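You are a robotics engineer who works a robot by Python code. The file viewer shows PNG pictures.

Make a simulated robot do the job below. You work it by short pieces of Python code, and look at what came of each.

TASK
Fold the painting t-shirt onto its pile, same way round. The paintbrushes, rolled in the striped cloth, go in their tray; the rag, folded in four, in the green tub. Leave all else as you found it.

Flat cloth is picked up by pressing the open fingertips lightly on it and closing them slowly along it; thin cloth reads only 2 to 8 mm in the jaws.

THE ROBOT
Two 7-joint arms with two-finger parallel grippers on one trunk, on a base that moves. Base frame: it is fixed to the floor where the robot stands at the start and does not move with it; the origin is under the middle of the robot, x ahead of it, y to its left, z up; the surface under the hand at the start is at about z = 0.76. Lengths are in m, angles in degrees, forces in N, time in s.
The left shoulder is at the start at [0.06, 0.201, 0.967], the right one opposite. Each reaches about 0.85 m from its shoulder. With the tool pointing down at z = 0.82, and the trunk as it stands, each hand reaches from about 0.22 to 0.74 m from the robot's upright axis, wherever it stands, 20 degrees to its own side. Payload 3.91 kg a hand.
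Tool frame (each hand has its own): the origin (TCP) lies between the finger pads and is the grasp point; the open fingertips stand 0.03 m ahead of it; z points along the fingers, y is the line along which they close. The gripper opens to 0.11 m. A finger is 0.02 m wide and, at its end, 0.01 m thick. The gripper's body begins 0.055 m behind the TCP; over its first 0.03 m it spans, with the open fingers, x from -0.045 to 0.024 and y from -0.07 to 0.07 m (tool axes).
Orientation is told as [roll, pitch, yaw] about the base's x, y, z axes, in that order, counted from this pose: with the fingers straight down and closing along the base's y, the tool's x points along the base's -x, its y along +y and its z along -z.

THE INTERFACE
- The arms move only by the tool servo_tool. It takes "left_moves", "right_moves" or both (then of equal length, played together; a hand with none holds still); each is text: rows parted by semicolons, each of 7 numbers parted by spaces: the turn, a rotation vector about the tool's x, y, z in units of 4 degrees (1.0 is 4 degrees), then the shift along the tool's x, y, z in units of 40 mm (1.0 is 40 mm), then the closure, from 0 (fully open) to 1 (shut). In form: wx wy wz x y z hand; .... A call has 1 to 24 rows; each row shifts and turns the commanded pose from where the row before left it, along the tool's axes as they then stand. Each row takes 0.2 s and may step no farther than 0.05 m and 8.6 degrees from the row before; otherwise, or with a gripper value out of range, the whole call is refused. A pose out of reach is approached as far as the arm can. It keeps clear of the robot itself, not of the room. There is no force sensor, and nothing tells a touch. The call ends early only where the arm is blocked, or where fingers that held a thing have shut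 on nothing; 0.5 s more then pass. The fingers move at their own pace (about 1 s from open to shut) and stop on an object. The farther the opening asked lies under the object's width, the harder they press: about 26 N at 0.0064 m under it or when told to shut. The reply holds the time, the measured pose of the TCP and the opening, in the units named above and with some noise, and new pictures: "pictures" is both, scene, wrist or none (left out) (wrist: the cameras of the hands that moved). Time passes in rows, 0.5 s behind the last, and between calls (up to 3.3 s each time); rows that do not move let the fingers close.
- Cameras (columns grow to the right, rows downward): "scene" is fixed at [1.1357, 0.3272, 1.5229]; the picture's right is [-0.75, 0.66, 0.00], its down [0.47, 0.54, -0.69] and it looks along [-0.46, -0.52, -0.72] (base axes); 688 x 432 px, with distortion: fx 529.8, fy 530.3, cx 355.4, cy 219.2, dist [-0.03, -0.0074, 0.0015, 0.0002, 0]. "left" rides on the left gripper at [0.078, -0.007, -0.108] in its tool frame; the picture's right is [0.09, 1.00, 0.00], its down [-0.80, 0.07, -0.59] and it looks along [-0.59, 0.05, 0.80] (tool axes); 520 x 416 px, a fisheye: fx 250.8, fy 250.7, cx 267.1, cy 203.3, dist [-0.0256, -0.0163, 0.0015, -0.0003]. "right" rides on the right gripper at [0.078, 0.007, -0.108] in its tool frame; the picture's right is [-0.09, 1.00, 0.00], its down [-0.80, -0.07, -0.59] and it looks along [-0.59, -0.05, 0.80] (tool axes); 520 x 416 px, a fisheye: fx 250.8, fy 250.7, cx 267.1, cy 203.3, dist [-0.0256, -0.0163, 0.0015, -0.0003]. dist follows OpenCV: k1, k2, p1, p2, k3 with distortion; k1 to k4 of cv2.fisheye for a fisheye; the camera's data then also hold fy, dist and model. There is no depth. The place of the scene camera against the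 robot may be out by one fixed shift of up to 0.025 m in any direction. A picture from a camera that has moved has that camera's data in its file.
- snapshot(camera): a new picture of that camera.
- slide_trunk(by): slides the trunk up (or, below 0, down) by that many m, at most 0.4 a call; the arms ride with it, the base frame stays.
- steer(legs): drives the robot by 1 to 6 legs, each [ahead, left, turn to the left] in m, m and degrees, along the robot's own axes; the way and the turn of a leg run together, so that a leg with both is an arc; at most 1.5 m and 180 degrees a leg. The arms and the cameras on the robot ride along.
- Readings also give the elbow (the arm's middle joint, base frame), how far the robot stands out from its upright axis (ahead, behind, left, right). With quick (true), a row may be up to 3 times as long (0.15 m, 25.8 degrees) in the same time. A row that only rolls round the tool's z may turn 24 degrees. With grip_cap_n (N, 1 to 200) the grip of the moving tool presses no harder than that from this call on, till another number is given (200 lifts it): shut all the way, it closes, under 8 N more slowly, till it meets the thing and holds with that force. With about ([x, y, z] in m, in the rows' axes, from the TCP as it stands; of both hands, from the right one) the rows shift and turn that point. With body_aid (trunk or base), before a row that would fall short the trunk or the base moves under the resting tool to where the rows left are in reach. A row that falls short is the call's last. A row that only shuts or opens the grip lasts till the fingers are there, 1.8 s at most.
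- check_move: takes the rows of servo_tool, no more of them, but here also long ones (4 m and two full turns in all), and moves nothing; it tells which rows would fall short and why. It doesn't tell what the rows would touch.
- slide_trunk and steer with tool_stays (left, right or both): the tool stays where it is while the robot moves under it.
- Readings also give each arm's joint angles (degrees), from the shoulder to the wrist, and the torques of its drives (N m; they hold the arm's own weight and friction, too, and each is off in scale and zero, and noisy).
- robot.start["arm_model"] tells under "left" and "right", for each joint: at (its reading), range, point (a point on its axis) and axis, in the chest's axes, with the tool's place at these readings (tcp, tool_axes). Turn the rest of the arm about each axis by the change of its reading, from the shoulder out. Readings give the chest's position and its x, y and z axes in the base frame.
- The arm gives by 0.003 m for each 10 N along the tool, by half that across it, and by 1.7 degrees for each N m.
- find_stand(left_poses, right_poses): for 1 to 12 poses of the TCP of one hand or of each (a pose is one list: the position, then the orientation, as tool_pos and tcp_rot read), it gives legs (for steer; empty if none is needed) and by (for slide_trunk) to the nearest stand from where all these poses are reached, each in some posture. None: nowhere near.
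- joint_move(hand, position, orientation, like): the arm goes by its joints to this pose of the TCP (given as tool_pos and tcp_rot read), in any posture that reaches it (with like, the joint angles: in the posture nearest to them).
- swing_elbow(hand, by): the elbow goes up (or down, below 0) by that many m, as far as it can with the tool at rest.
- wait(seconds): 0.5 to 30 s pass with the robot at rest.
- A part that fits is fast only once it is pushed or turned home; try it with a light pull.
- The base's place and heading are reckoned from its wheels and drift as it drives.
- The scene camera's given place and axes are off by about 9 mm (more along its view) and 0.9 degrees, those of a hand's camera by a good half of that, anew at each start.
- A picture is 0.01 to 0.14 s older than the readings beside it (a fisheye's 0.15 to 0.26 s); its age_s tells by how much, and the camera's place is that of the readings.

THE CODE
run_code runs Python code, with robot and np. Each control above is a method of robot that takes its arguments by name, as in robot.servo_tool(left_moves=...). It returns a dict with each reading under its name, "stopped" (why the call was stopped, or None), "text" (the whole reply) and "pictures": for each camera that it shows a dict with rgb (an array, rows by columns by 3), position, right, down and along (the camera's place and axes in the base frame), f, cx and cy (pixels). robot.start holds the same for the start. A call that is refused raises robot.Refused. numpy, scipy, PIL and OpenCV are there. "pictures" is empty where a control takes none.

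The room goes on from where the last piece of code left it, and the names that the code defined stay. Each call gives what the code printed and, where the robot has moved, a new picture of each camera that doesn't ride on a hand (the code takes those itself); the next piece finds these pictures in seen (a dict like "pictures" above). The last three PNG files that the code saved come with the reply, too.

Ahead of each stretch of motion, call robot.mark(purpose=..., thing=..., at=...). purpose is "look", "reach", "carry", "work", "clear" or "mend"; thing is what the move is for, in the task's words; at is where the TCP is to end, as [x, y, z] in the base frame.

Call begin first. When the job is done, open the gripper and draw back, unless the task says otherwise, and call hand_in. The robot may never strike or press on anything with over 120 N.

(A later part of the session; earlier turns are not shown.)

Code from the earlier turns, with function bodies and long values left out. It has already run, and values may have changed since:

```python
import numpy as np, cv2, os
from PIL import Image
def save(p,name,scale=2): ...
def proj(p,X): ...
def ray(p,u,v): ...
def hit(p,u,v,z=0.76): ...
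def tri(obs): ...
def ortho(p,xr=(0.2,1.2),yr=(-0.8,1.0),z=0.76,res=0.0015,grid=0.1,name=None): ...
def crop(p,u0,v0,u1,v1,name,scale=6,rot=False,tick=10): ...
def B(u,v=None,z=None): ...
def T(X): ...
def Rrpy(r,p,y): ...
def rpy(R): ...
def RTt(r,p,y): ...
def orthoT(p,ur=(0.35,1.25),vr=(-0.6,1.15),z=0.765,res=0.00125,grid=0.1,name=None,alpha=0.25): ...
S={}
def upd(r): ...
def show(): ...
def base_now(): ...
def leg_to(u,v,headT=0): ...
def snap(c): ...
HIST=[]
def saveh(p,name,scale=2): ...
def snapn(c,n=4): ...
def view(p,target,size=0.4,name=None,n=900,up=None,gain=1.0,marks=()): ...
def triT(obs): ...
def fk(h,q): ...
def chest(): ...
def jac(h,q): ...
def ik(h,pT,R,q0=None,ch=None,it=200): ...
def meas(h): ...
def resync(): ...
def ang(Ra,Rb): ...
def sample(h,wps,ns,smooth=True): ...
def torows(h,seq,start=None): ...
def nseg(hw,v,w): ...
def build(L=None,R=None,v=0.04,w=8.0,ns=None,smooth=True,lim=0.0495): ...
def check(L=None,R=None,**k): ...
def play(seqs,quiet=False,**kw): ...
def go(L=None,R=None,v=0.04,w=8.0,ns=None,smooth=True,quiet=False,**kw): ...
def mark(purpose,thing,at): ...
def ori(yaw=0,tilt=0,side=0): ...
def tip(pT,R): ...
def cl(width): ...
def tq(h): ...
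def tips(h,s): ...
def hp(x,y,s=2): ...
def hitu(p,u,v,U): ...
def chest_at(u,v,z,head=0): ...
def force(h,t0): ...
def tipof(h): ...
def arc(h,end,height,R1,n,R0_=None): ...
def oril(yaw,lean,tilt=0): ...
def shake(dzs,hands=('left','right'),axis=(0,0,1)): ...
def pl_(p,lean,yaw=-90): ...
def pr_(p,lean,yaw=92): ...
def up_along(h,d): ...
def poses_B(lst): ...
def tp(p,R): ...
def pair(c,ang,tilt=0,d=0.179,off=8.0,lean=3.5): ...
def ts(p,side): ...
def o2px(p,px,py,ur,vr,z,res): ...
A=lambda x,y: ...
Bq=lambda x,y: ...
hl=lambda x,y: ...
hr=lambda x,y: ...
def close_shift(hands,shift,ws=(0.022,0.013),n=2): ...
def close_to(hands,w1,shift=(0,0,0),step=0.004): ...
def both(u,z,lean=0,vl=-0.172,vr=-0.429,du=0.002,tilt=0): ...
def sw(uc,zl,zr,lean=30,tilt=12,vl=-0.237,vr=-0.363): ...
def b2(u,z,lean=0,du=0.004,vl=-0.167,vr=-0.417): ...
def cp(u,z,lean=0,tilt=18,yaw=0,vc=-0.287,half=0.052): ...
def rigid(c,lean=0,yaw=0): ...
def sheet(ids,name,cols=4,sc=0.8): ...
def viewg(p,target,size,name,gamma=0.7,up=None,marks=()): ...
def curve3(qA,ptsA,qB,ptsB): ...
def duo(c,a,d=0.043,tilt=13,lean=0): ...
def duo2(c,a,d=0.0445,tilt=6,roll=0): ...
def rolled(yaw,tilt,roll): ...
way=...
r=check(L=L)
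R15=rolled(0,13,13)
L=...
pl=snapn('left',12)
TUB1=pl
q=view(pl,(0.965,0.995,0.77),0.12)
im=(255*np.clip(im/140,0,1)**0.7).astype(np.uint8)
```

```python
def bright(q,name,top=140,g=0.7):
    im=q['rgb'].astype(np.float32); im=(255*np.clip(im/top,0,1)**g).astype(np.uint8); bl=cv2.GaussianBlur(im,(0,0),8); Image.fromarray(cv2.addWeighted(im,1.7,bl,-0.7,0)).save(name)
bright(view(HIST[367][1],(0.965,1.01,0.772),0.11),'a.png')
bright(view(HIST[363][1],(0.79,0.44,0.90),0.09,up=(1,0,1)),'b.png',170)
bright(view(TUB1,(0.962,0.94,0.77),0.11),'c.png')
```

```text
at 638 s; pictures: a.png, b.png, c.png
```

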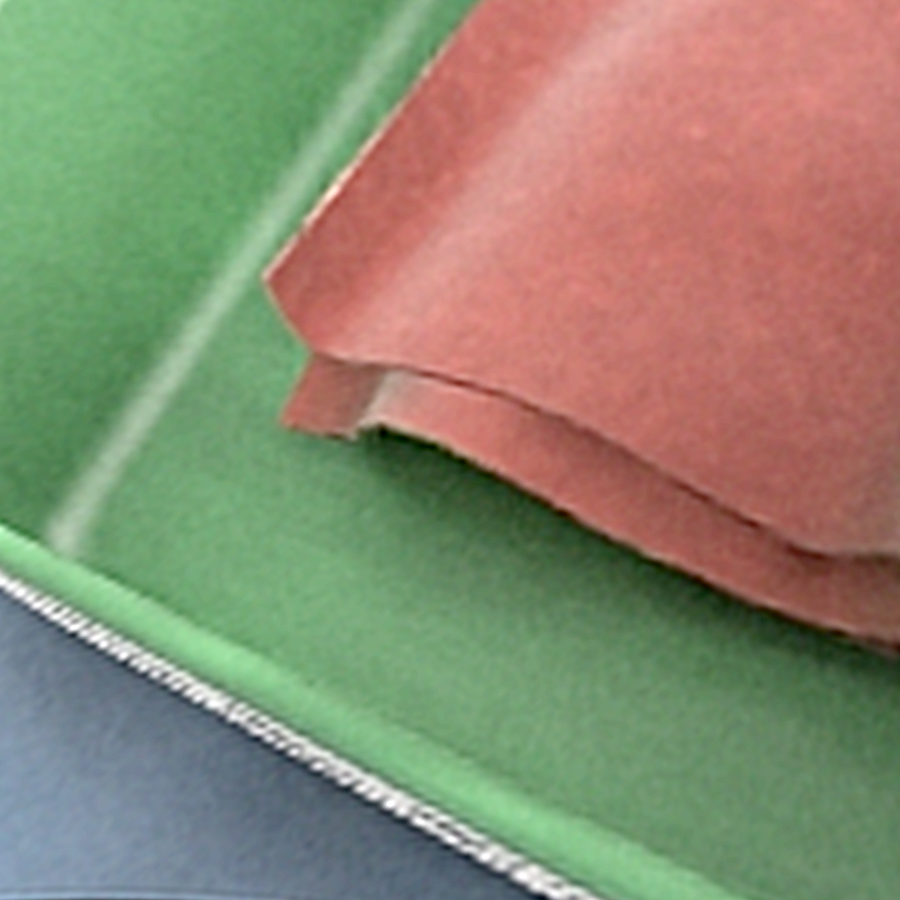

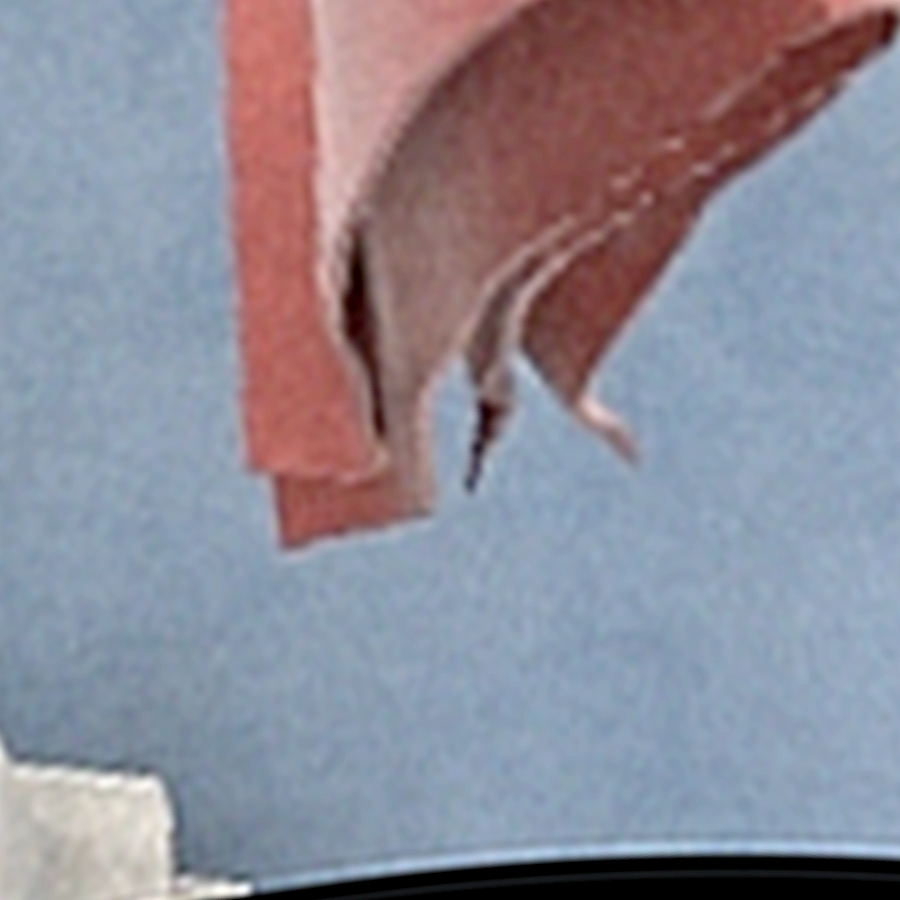

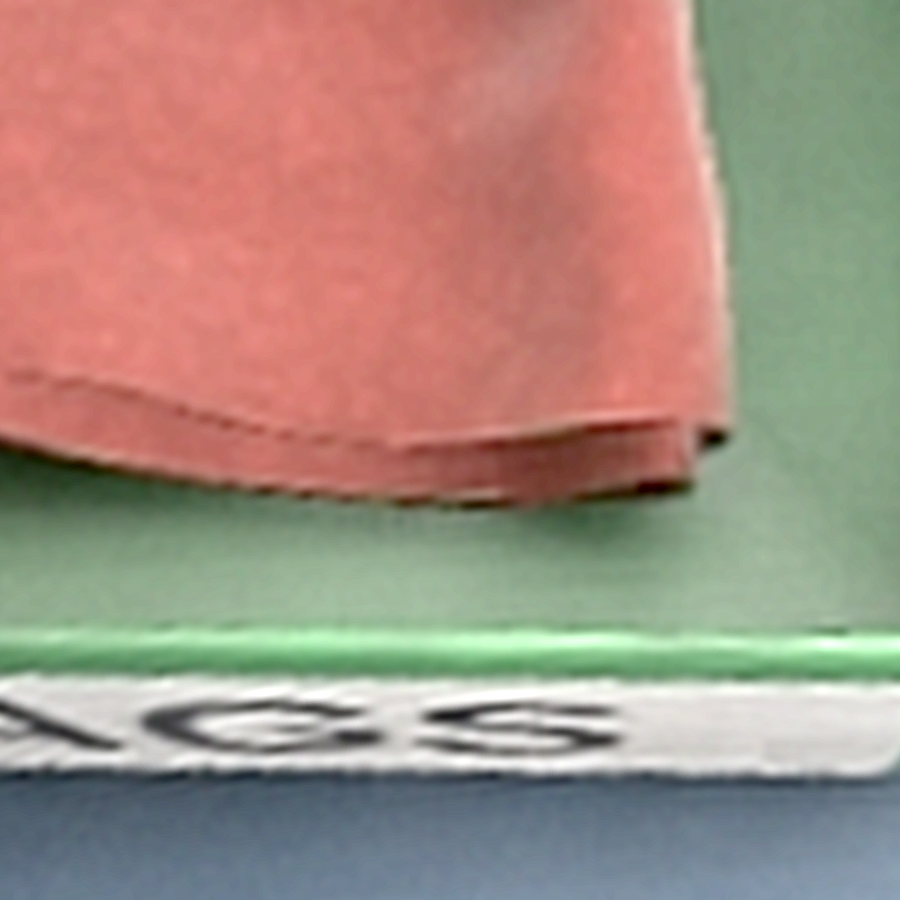

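```python
RV=ori(0,30)
mark('look','rag',tip((0.983,1.0,0.85),RV))
go(L=[(*tp((0.983,1.0,0.85),RV),cl(0.08))],ns=[4])
pl=snapn('left',12); TUB2=pl; saveh(pl,'l.png')
qa=view(pl,(0.965,0.995,0.77),0.12); bright(qa,'a.png',130,0.55)
qb=view(TUB1,(0.965,0.995,0.77),0.12); bright(qb,'b.png',130,0.55)
```

```text
rows 4 err mm/deg {'left': (array([0.5, 1.1, 0.1]), np.float64(0.1))}
left T [0.9685 1.0011 0.8761] rpyT [ -0.1 -30.    0.1] w 0.08 q [-2.0, 58.4, -22.6, 85.9, 44.8, 6.3, -53.4] elbT [0.69 0.97 1.31]
right T [0.8091 0.5219 0.9975] rpyT [ -0.2 -19.8  90. ] w 0.0582 q [34.7, 38.1, 38.6, 101.7, -30.2, 50.5, -72.3] elbT [0.57 0.32 1.35]
base T [0.341 0.72 ] head 0.0 chest z 1.143 clock 639.8 stopped None
at 640 s; pictures: scene, l.png, a.png, b.png
```

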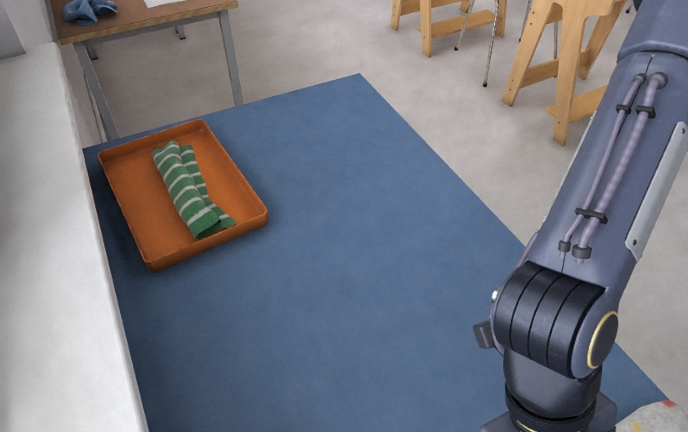

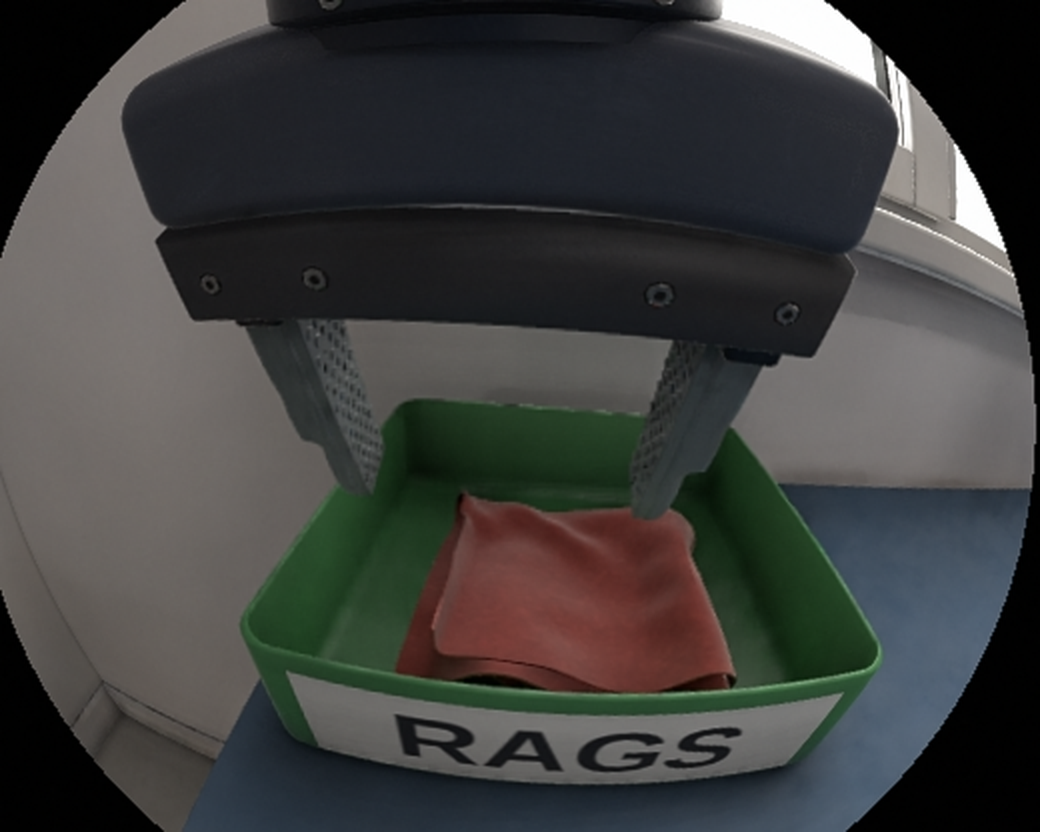

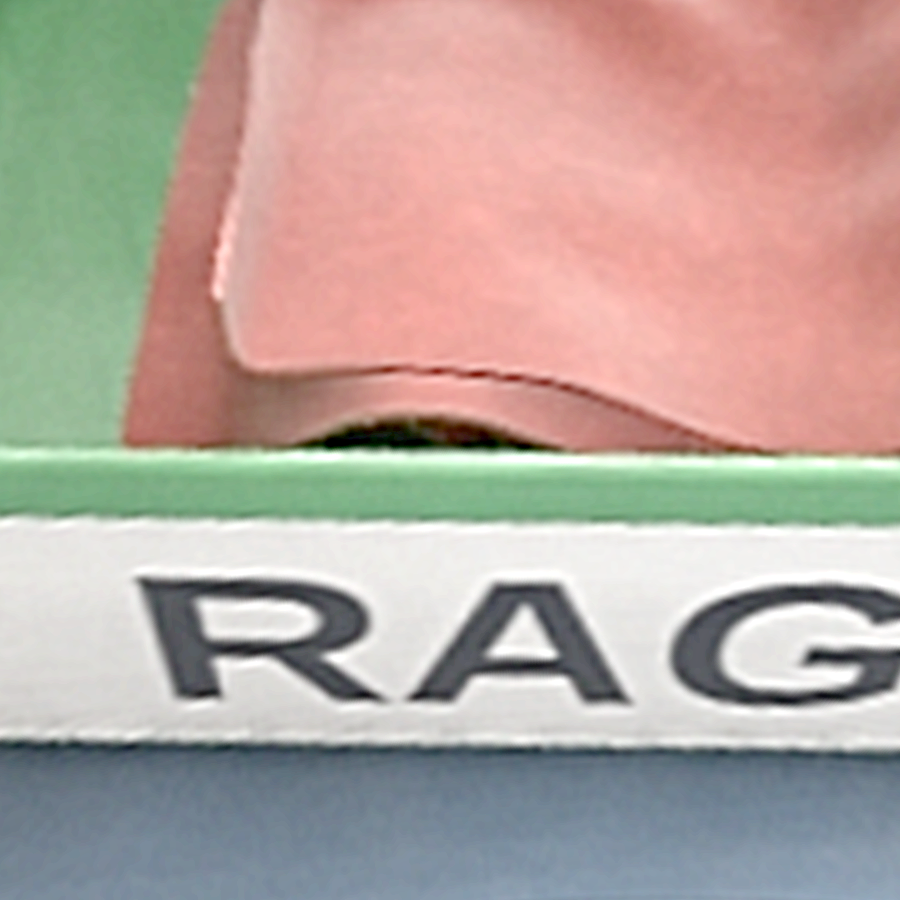

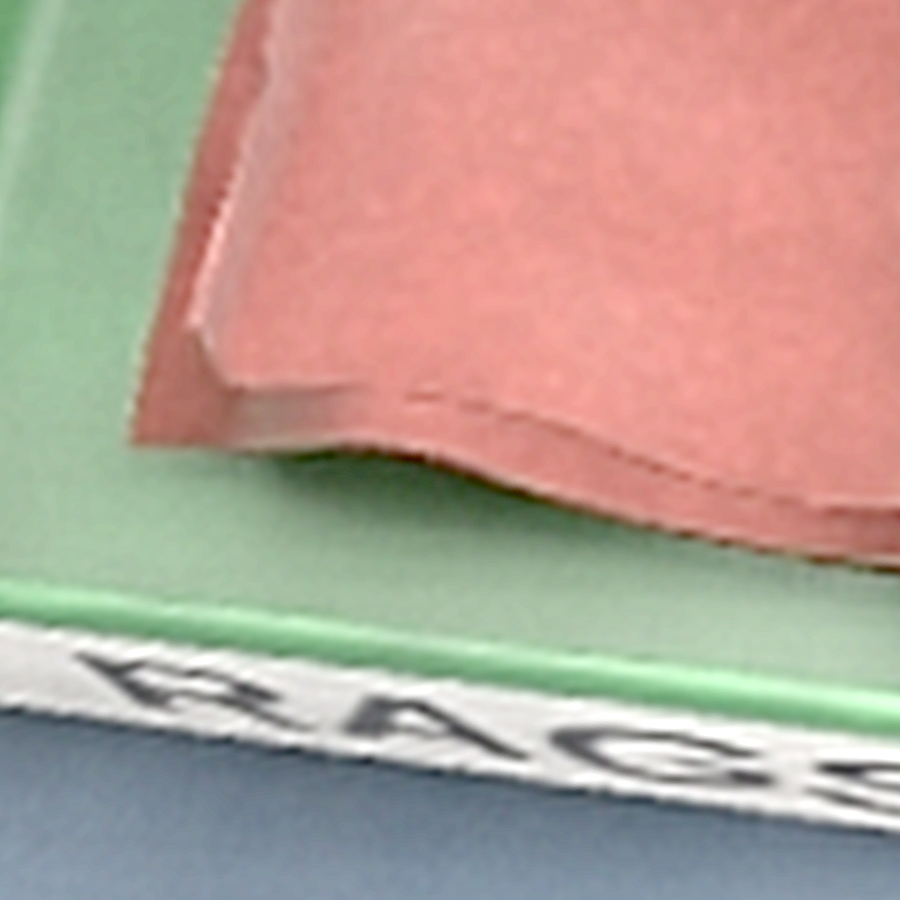

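```python
pl=snapn('left',30); TUB2=pl
qa=view(pl,(0.962,1.0,0.772),0.06); im=qa['rgb'].astype(np.float32); Image.fromarray((255*np.clip(im/60,0,1)**0.8).astype(np.uint8)).save('a.png')
qa2=view(pl,(0.965,0.995,0.77),0.12)
for o in curve3(qa2,[(310,437),(350,424),(400,415),(450,418),(500,430),(550,445)],qb,[(230,449),(300,450),(360,445),(420,455),(480,477),(560,505),(640,528),(720,545)]): print(o)
print('W',triT([(qa2,215,293),(qb,192,320)]),'Wcrease',triT([(qa2,250,368),(qb,232,385)]))
```

```text
(array([0.9592, 1.0125, 0.7807]), array([0., 0.]))
(array([0.959 , 1.0073, 0.7836]), array([0., 0.]))
(array([0.9589, 1.0011, 0.7857]), array([0., 0.]))
(array([0.9585, 0.9949, 0.7855]), array([0., 0.]))
(array([0.957 , 0.9889, 0.7851]), array([0., 0.]))
(array([0.9559, 0.9827, 0.7835]), array([0.0001, 0.0001]))
W (array([0.969 , 1.0237, 0.797 ]), array([0.0005, 0.0005])) Wcrease (array([0.9641, 1.0199, 0.7887]), array([0.0004, 0.0004]))
at 640 s; pictures: a.png
```

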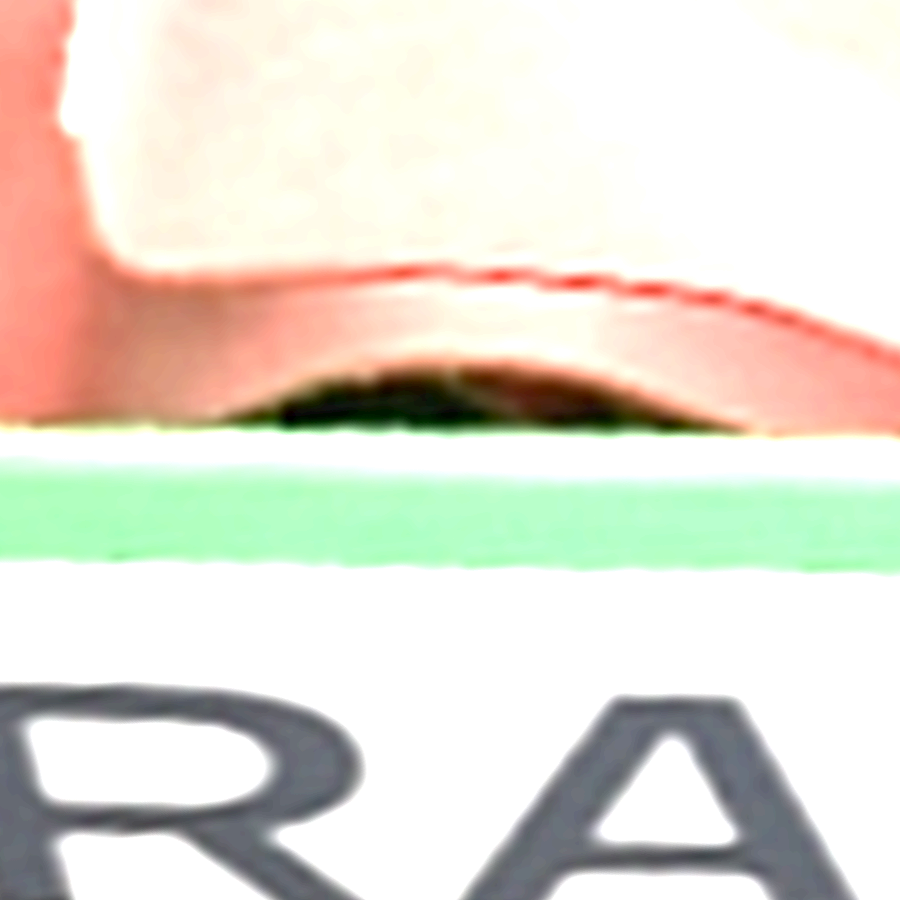

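```python
print('room corner',T(hit(TUB2,*hp(105,683),0.07)),triT([(TUB2,*hp(105,683)),(HIST[365][1],*hp(135,623))]))
print('sill end',triT([(HIST[365][1],*hp(157,347)),(HIST[367][1],*hp(82,182))]))
a=orthoT(TUB2,(0.9,1.14),(0.84,1.10),z=0.773,res=0.0003,grid=0.02,name='a.png',alpha=0.2)
b=orthoT(TUB1,(0.9,1.14),(0.84,1.10),z=0.773,res=0.0003,grid=0.02,name='b.png',alpha=0.2)
RP=rolled(0,13,4.5)
wayB=[((1.028,0.927,0.7665),4.5),((1.028,0.965,0.83),3),((1.028,1.03,0.945),0),((1.028,1.11,0.95),0),((1.028,1.115,0.885),3),((1.028,1.03,0.85),10),((1.028,0.975,0.815),15),((1.028,0.933,0.778),14)]
r=check(L=[(*tp(p_,rolled(0,13,ro)),None) for p_,ro in wayB]); print(r['text'][:300])
```

```text
room corner [1.19570381 1.88851148 0.07      ] (array([1.1839, 1.8587, 0.099 ]), array([0.0002, 0.0002]))
sill end (array([1.137 , 1.18  , 0.9503]), array([0.0019, 0.0019]))
rows [6, 2, 4, 3, 2, 3, 2, 2] | every row is in reach
every row is in reach
at 640 s; pictures: scene, a.png, b.png
```

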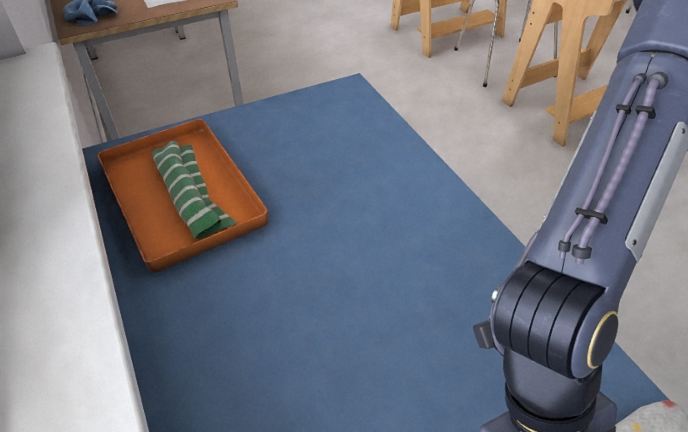

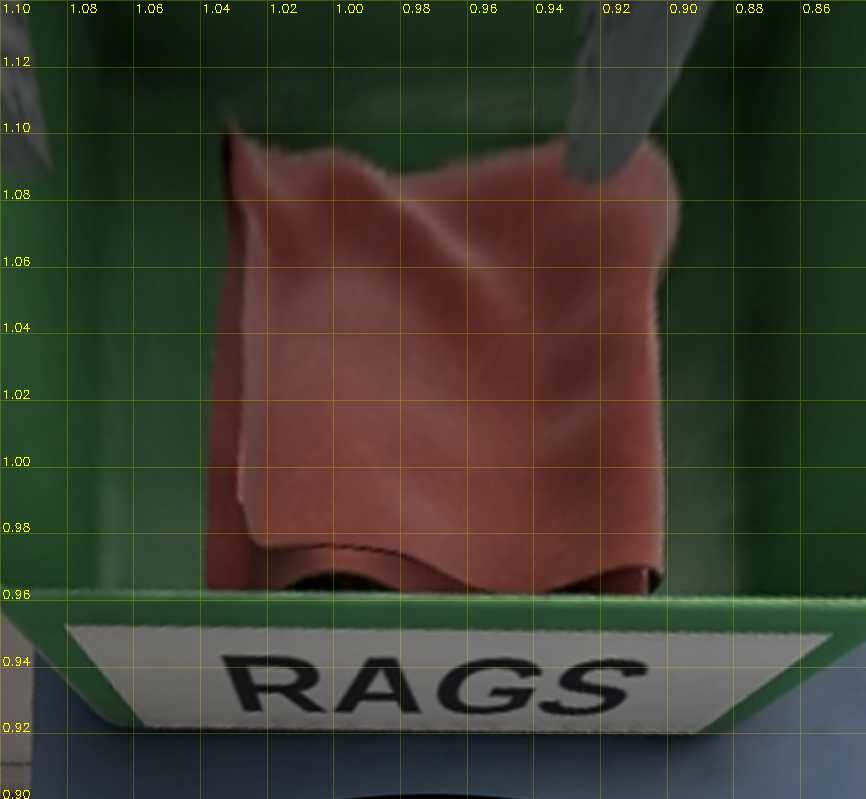

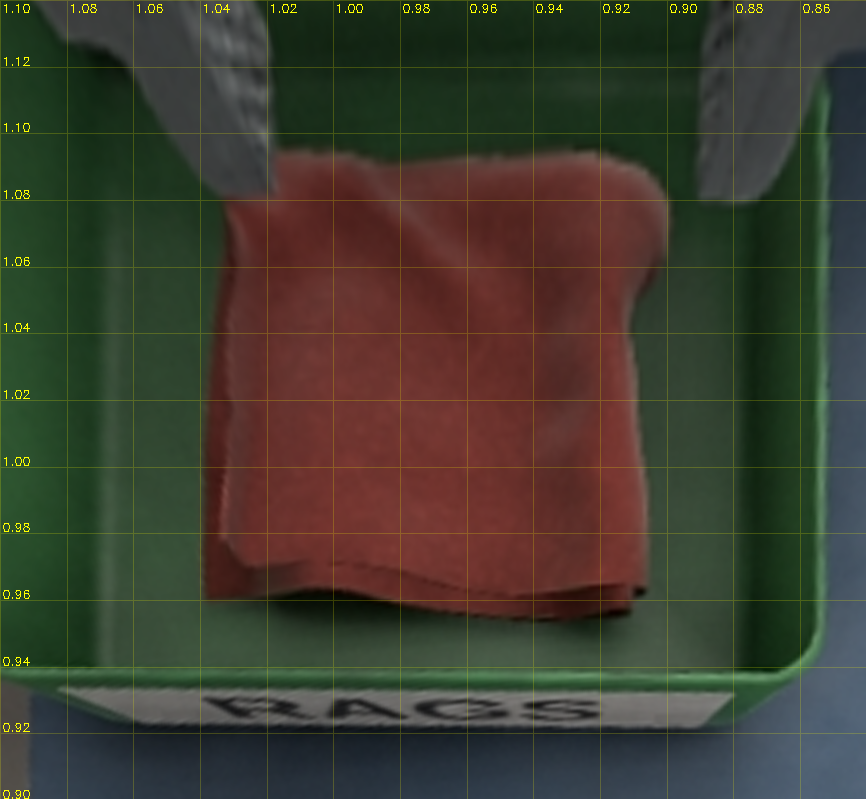

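```python
mark('mend','rag',tip((1.024,0.929,0.767),RP))
go(L=[(*tp((1.008,0.945,0.84),rolled(0,19,3)),cl(0.046)),(*tp((1.022,0.930,0.80),RP),cl(0.046)),(*tp((1.025,0.929,0.7672),RP),cl(0.046))],ns=[4,3,4])
close_to(['left'],0.025,(0,0.010,0))
pl=snapn('left',2); saveh(pl,'l0.png')
close_shift(['left'],(0,0.006,0),ws=(0.019,0.014))
cP=tipof('left'); print(cP)
if S['left_width']>0.003:
    go(L=[(*tp(cP+[0,0.008,0.045],rolled(0,13,3)),None)],ns=[5])
pl=snapn('left',2); saveh(pl,'l.png')
```

```text
rows 11 err mm/deg {'left': (array([0.2, 0.5, 1.2]), np.float64(0.2))}
left T [1.0185 0.9272 0.7975] rpyT [  4.6 -13.1  -1.2] w 0.0461 q [-15.6, 89.0, -51.8, 51.3, 40.7, 40.0, -17.2] elbT [0.73 0.84 1.18]
right T [0.8089 0.5216 0.9977] rpyT [ -0.2 -19.9  90. ] w 0.0582 q [34.7, 38.3, 38.5, 101.8, -30.3, 50.3, -72.3] elbT [0.58 0.32 1.35]
base T [0.341 0.72 ] head 0.0 chest z 1.1446 clock 642.2 stopped None
widths 0.0237 0.0582
widths 0.0088 0.0582
[1.025  0.945  0.7675]
rows 5 err mm/deg {'left': (array([ 0.4,  1.4, -0.6]), np.float64(0.3))}
left T [1.0187 0.9529 0.8411] rpyT [  2.9 -13.1  -0.8] w 0.0086 q [-14.7, 82.0, -50.4, 55.0, 39.5, 42.3, -21.3] elbT [0.73 0.86 1.22]
right T [0.8091 0.5217 0.9975] rpyT [ -0.2 -19.9  90. ] w 0.0582 q [34.7, 38.3, 38.5, 101.8, -30.3, 50.3, -72.3] elbT [0.58 0.32 1.35]
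base T [0.341 0.72 ] head 0.0 chest z 1.1445 clock 646.8 stopped None
at 647 s; pictures: scene, l0.png, l.png
```

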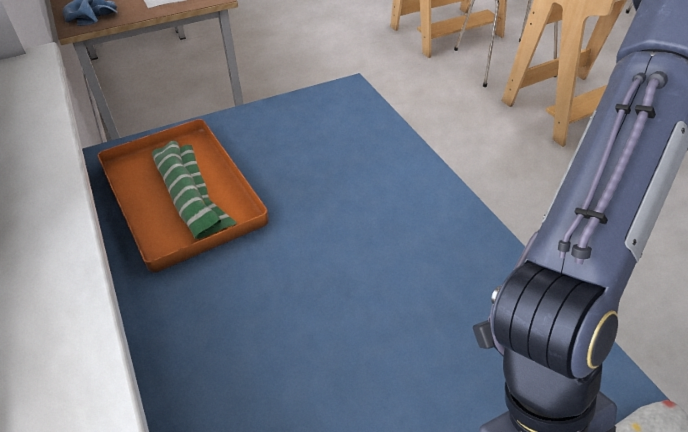

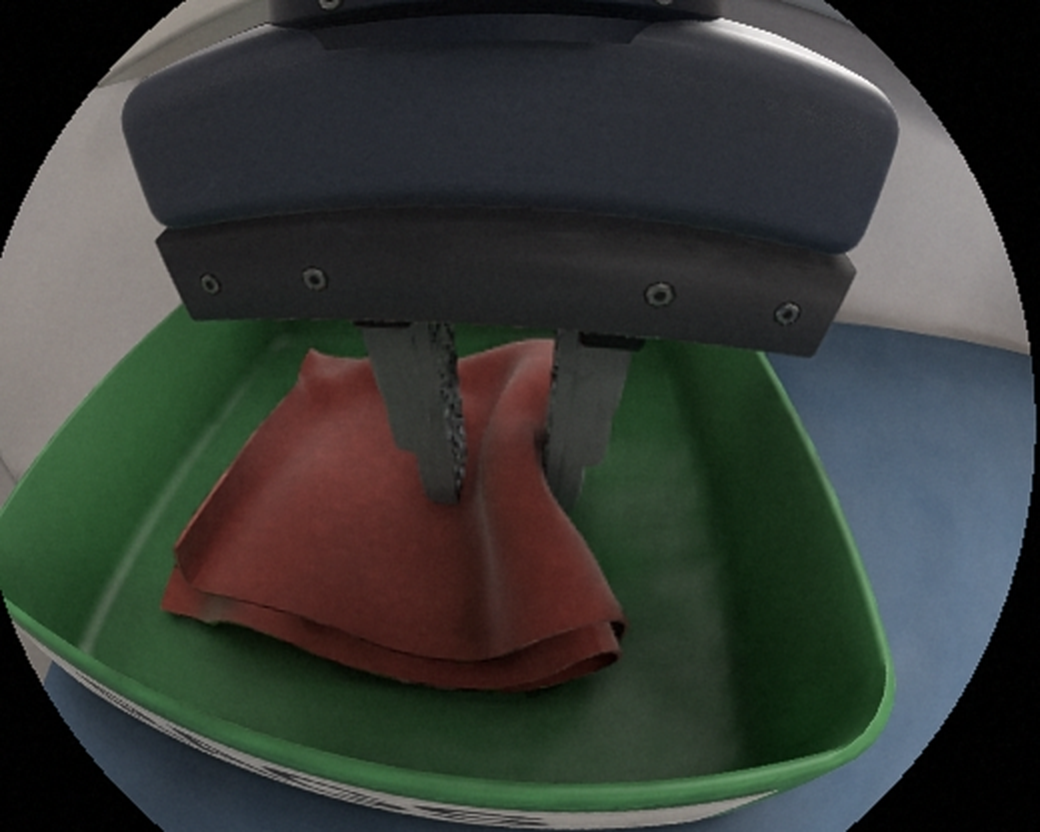

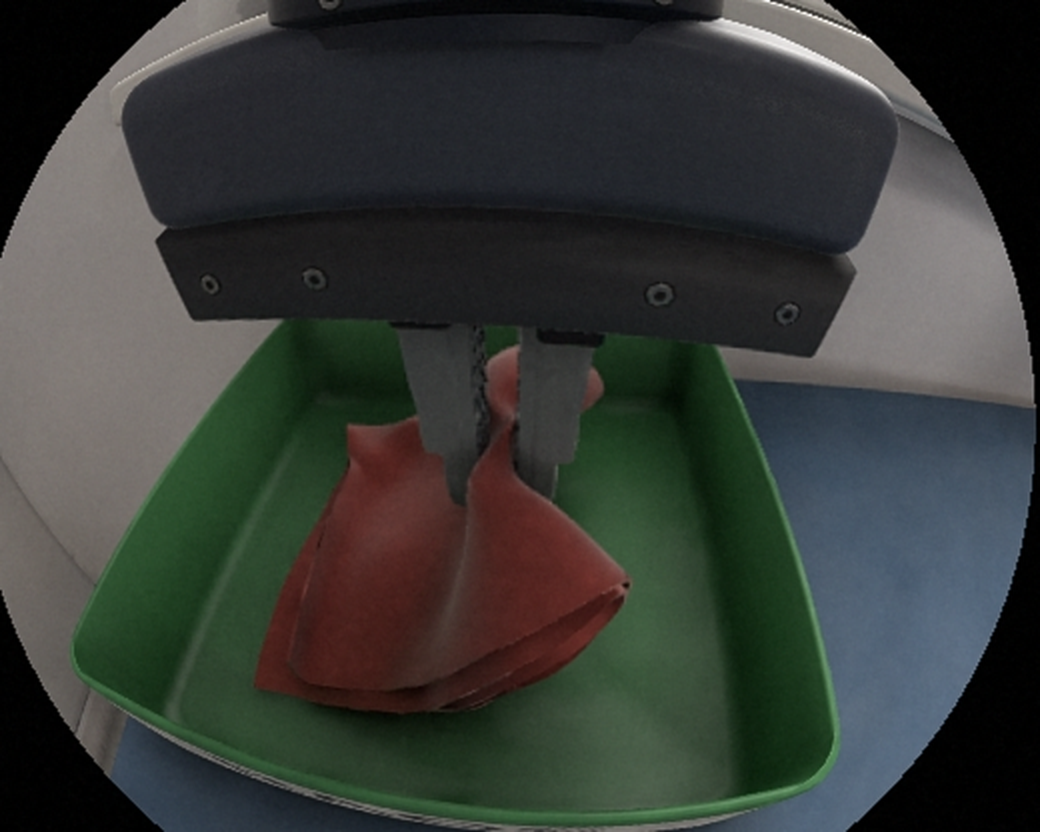

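```python
mark('mend','rag',tip((1.025,1.115,0.94),rolled(0,13,0)))
go(L=[(*tp((1.025,0.975,0.885),rolled(0,13,1)),None),(*tp((1.025,1.03,0.95),rolled(0,13,0)),None),(*tp((1.025,1.115,0.945),rolled(0,13,0)),None)],ns=[5,4,5])
pls=[snap('left') for i in range(3)]; pl=pls[-1]; saveh(pl,'l.png')
bright(view(pl,(0.965,1.115,0.855),0.11,up=(1,0,1)),'b.png',170)
```

```text
rows 14 err mm/deg {'left': (array([ 0.4,  1.6, -0.3]), np.float64(0.3))}
left T [1.0186 1.1166 0.9739] rpyT [  0.2 -13.2  -0.2] w 0.0086 q [-0.6, 66.8, -52.7, 45.4, 37.7, 61.0, -33.8] elbT [0.71 0.97 1.27]
right T [0.8092 0.522  0.9975] rpyT [ -0.2 -19.8  90. ] w 0.0582 q [34.7, 38.2, 38.6, 101.8, -30.3, 50.4, -72.3] elbT [0.57 0.32 1.35]
base T [0.341 0.72 ] head 0.0 chest z 1.1437 clock 650.2 stopped None
at 652 s; pictures: scene, l.png, b.png
```

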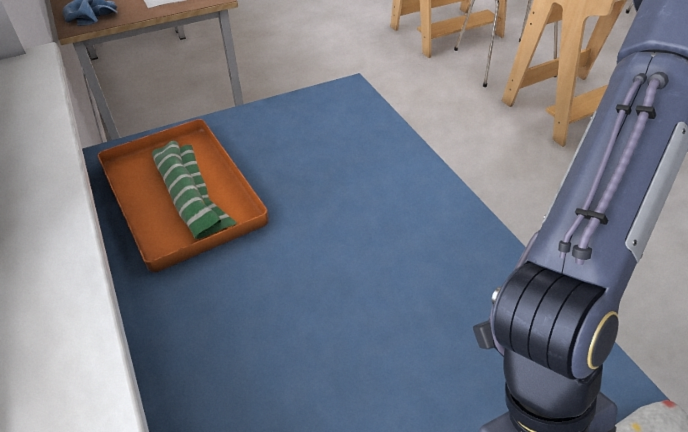

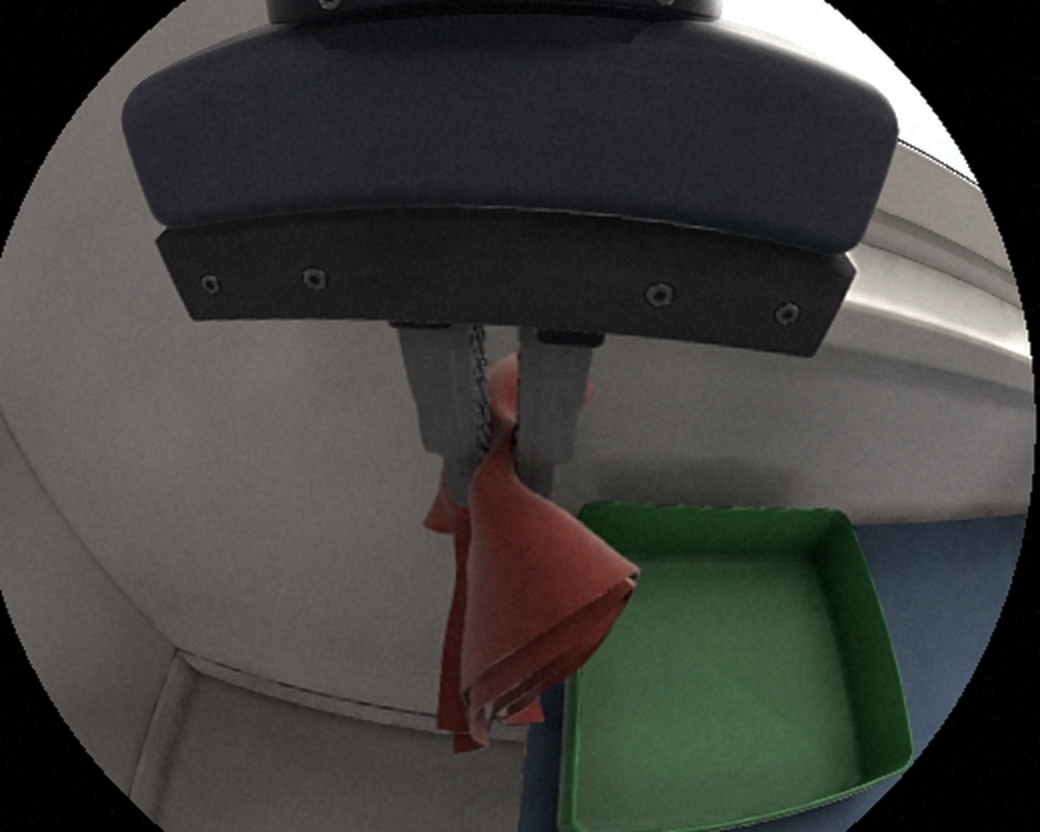

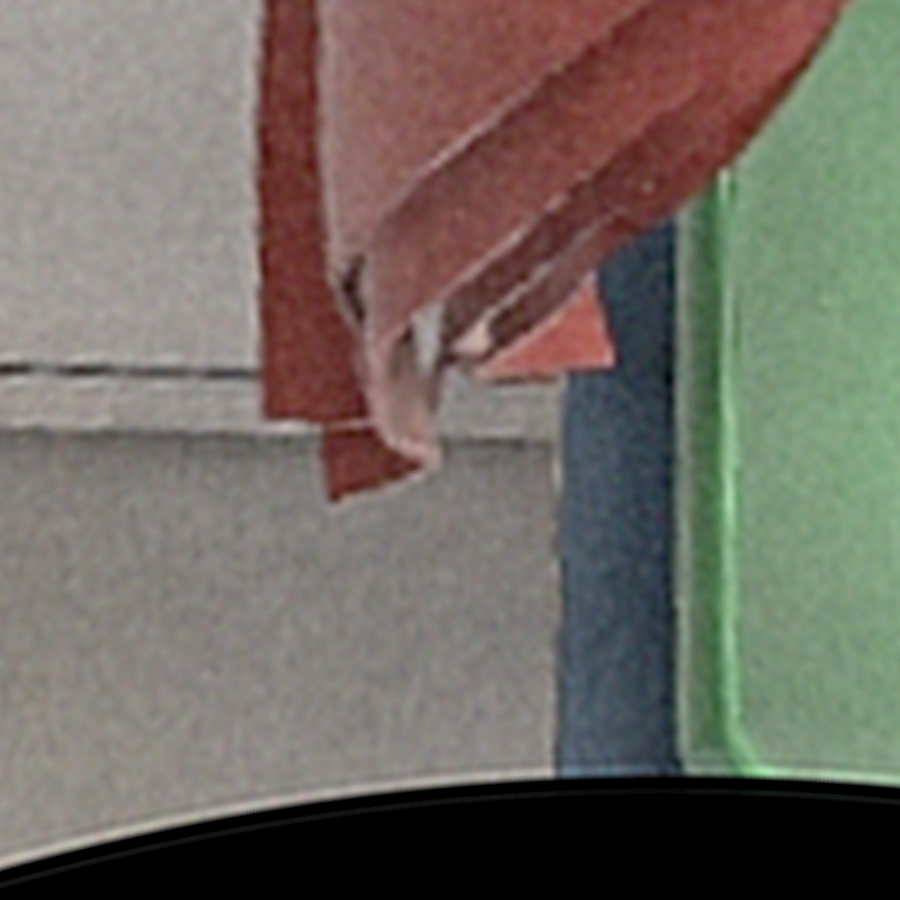

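```python
way=[((1.026,1.113,0.878),2),((1.026,1.07,0.858),6),((1.027,1.036,0.831),10),((1.027,1.015,0.802),13),((1.027,0.998,0.784),14),((1.027,0.965,0.779),14),((1.027,0.931,0.779),14)]
L=[(*tp(p_,rolled(0,13,ro)),None) for p_,ro in way]
r=check(L=L); print(r['text'][:300])
if 'every row' in r['text']:
    mark('mend','rag',L[-1][0])
    go(L=L,ns=[4,3,3,3,2,4,4])
    pl=snapn('left',4); saveh(pl,'l.png')
    bright(view(pl,(0.965,1.0,0.772),0.12),'a.png')
```

```text
rows [2, 2, 2, 1, 1, 1, 1] | every row is in reach
every row is in reach
rows 23 err mm/deg {'left': (array([ 0.5,  1.7, -0.8]), np.float64(0.2))}
left T [1.0207 0.9257 0.8066] rpyT [ 14.3 -12.8  -3.2] w 0.0085 q [-20.9, 93.0, -59.9, 50.6, 37.0, 41.6, -8.8] elbT [0.72 0.8  1.17]
right T [0.8092 0.5215 0.9975] rpyT [ -0.2 -19.9  90. ] w 0.0582 q [34.7, 38.1, 38.6, 101.7, -30.2, 50.5, -72.3] elbT [0.57 0.32 1.35]
base T [0.341 0.72 ] head 0.0 chest z 1.1433 clock 656.7 stopped None
at 657 s; pictures: scene, l.png, a.png
```

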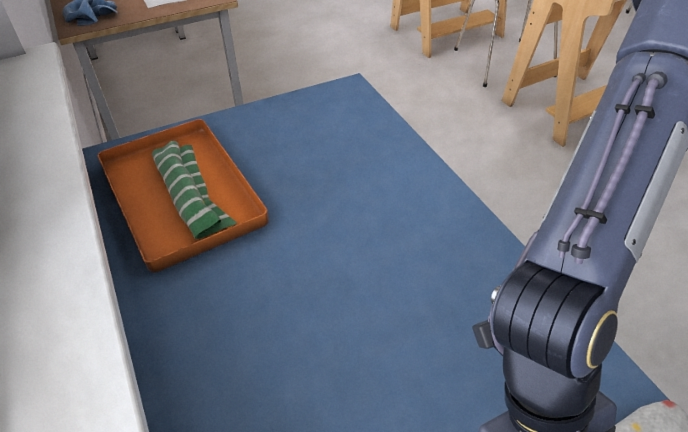

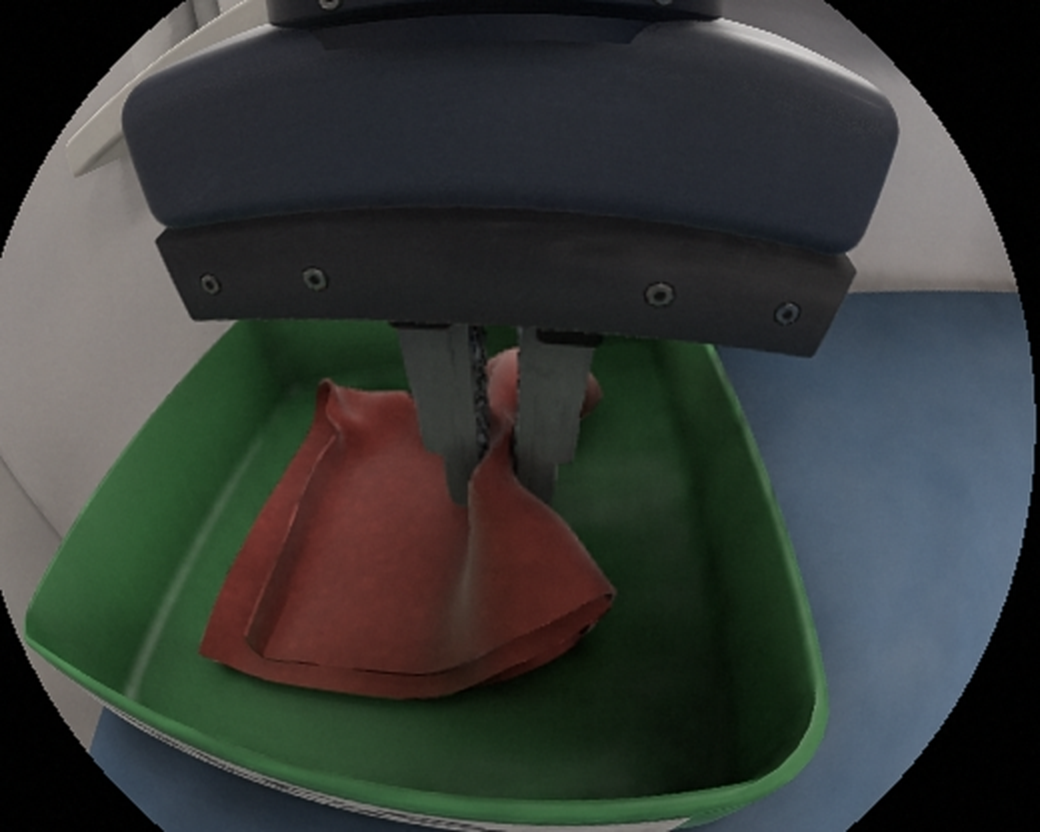

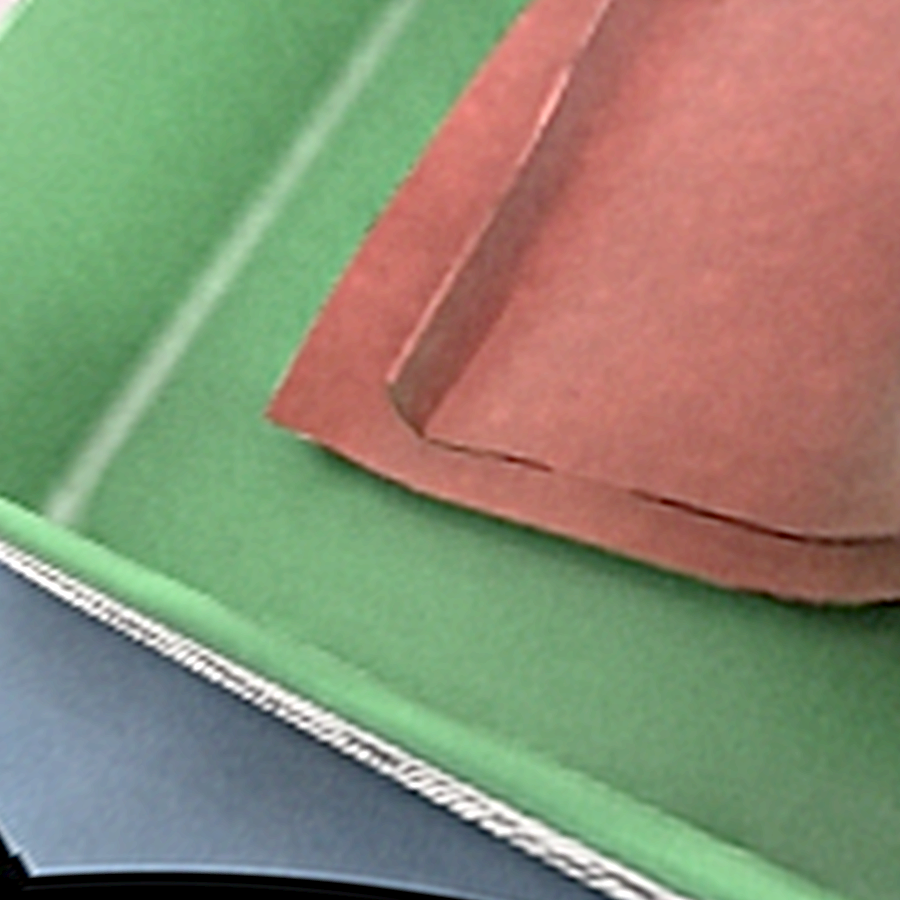

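```python
mark('clear','rag',(0.99,0.95,0.89))
L=[(*tp((1.027,0.930,0.780),rolled(0,13,13)),cl(0.038)),(*tp((1.022,0.927,0.812),rolled(0,13,9)),cl(0.038)),(*tp((0.995,0.96,0.865),rolled(0,18,0)),cl(0.07))]
go(L=L,ns=[3,3,4],smooth=False)
pl=snapn('left',10); TUB3=pl; saveh(pl,'l.png')
a=orthoT(pl,(0.88,1.18),(0.82,1.14),z=0.770,res=0.0004,grid=0.02,name='a.png',alpha=0.2)
bright(view(pl,(1.015,0.972,0.772),0.19),'b.png',150,0.75)
```

```text
rows 10 err mm/deg {'left': (array([ 0.2,  0.7, -0.7]), np.float64(0.1))}
left T [0.986  0.9607 0.8928] rpyT [  0.1 -18.1  -0. ] w 0.0701 q [-18.9, 69.3, -47.2, 73.4, 44.2, 33.3, -33.1] elbT [0.7  0.87 1.29]
right T [0.8091 0.5217 0.9974] rpyT [ -0.2 -19.9  90. ] w 0.0582 q [34.7, 38.3, 38.5, 101.7, -30.3, 50.4, -72.3] elbT [0.58 0.32 1.35]
base T [0.341 0.72 ] head 0.0 chest z 1.1441 clock 659.2 stopped None
at 659 s; pictures: scene, l.png, a.png, b.png
```

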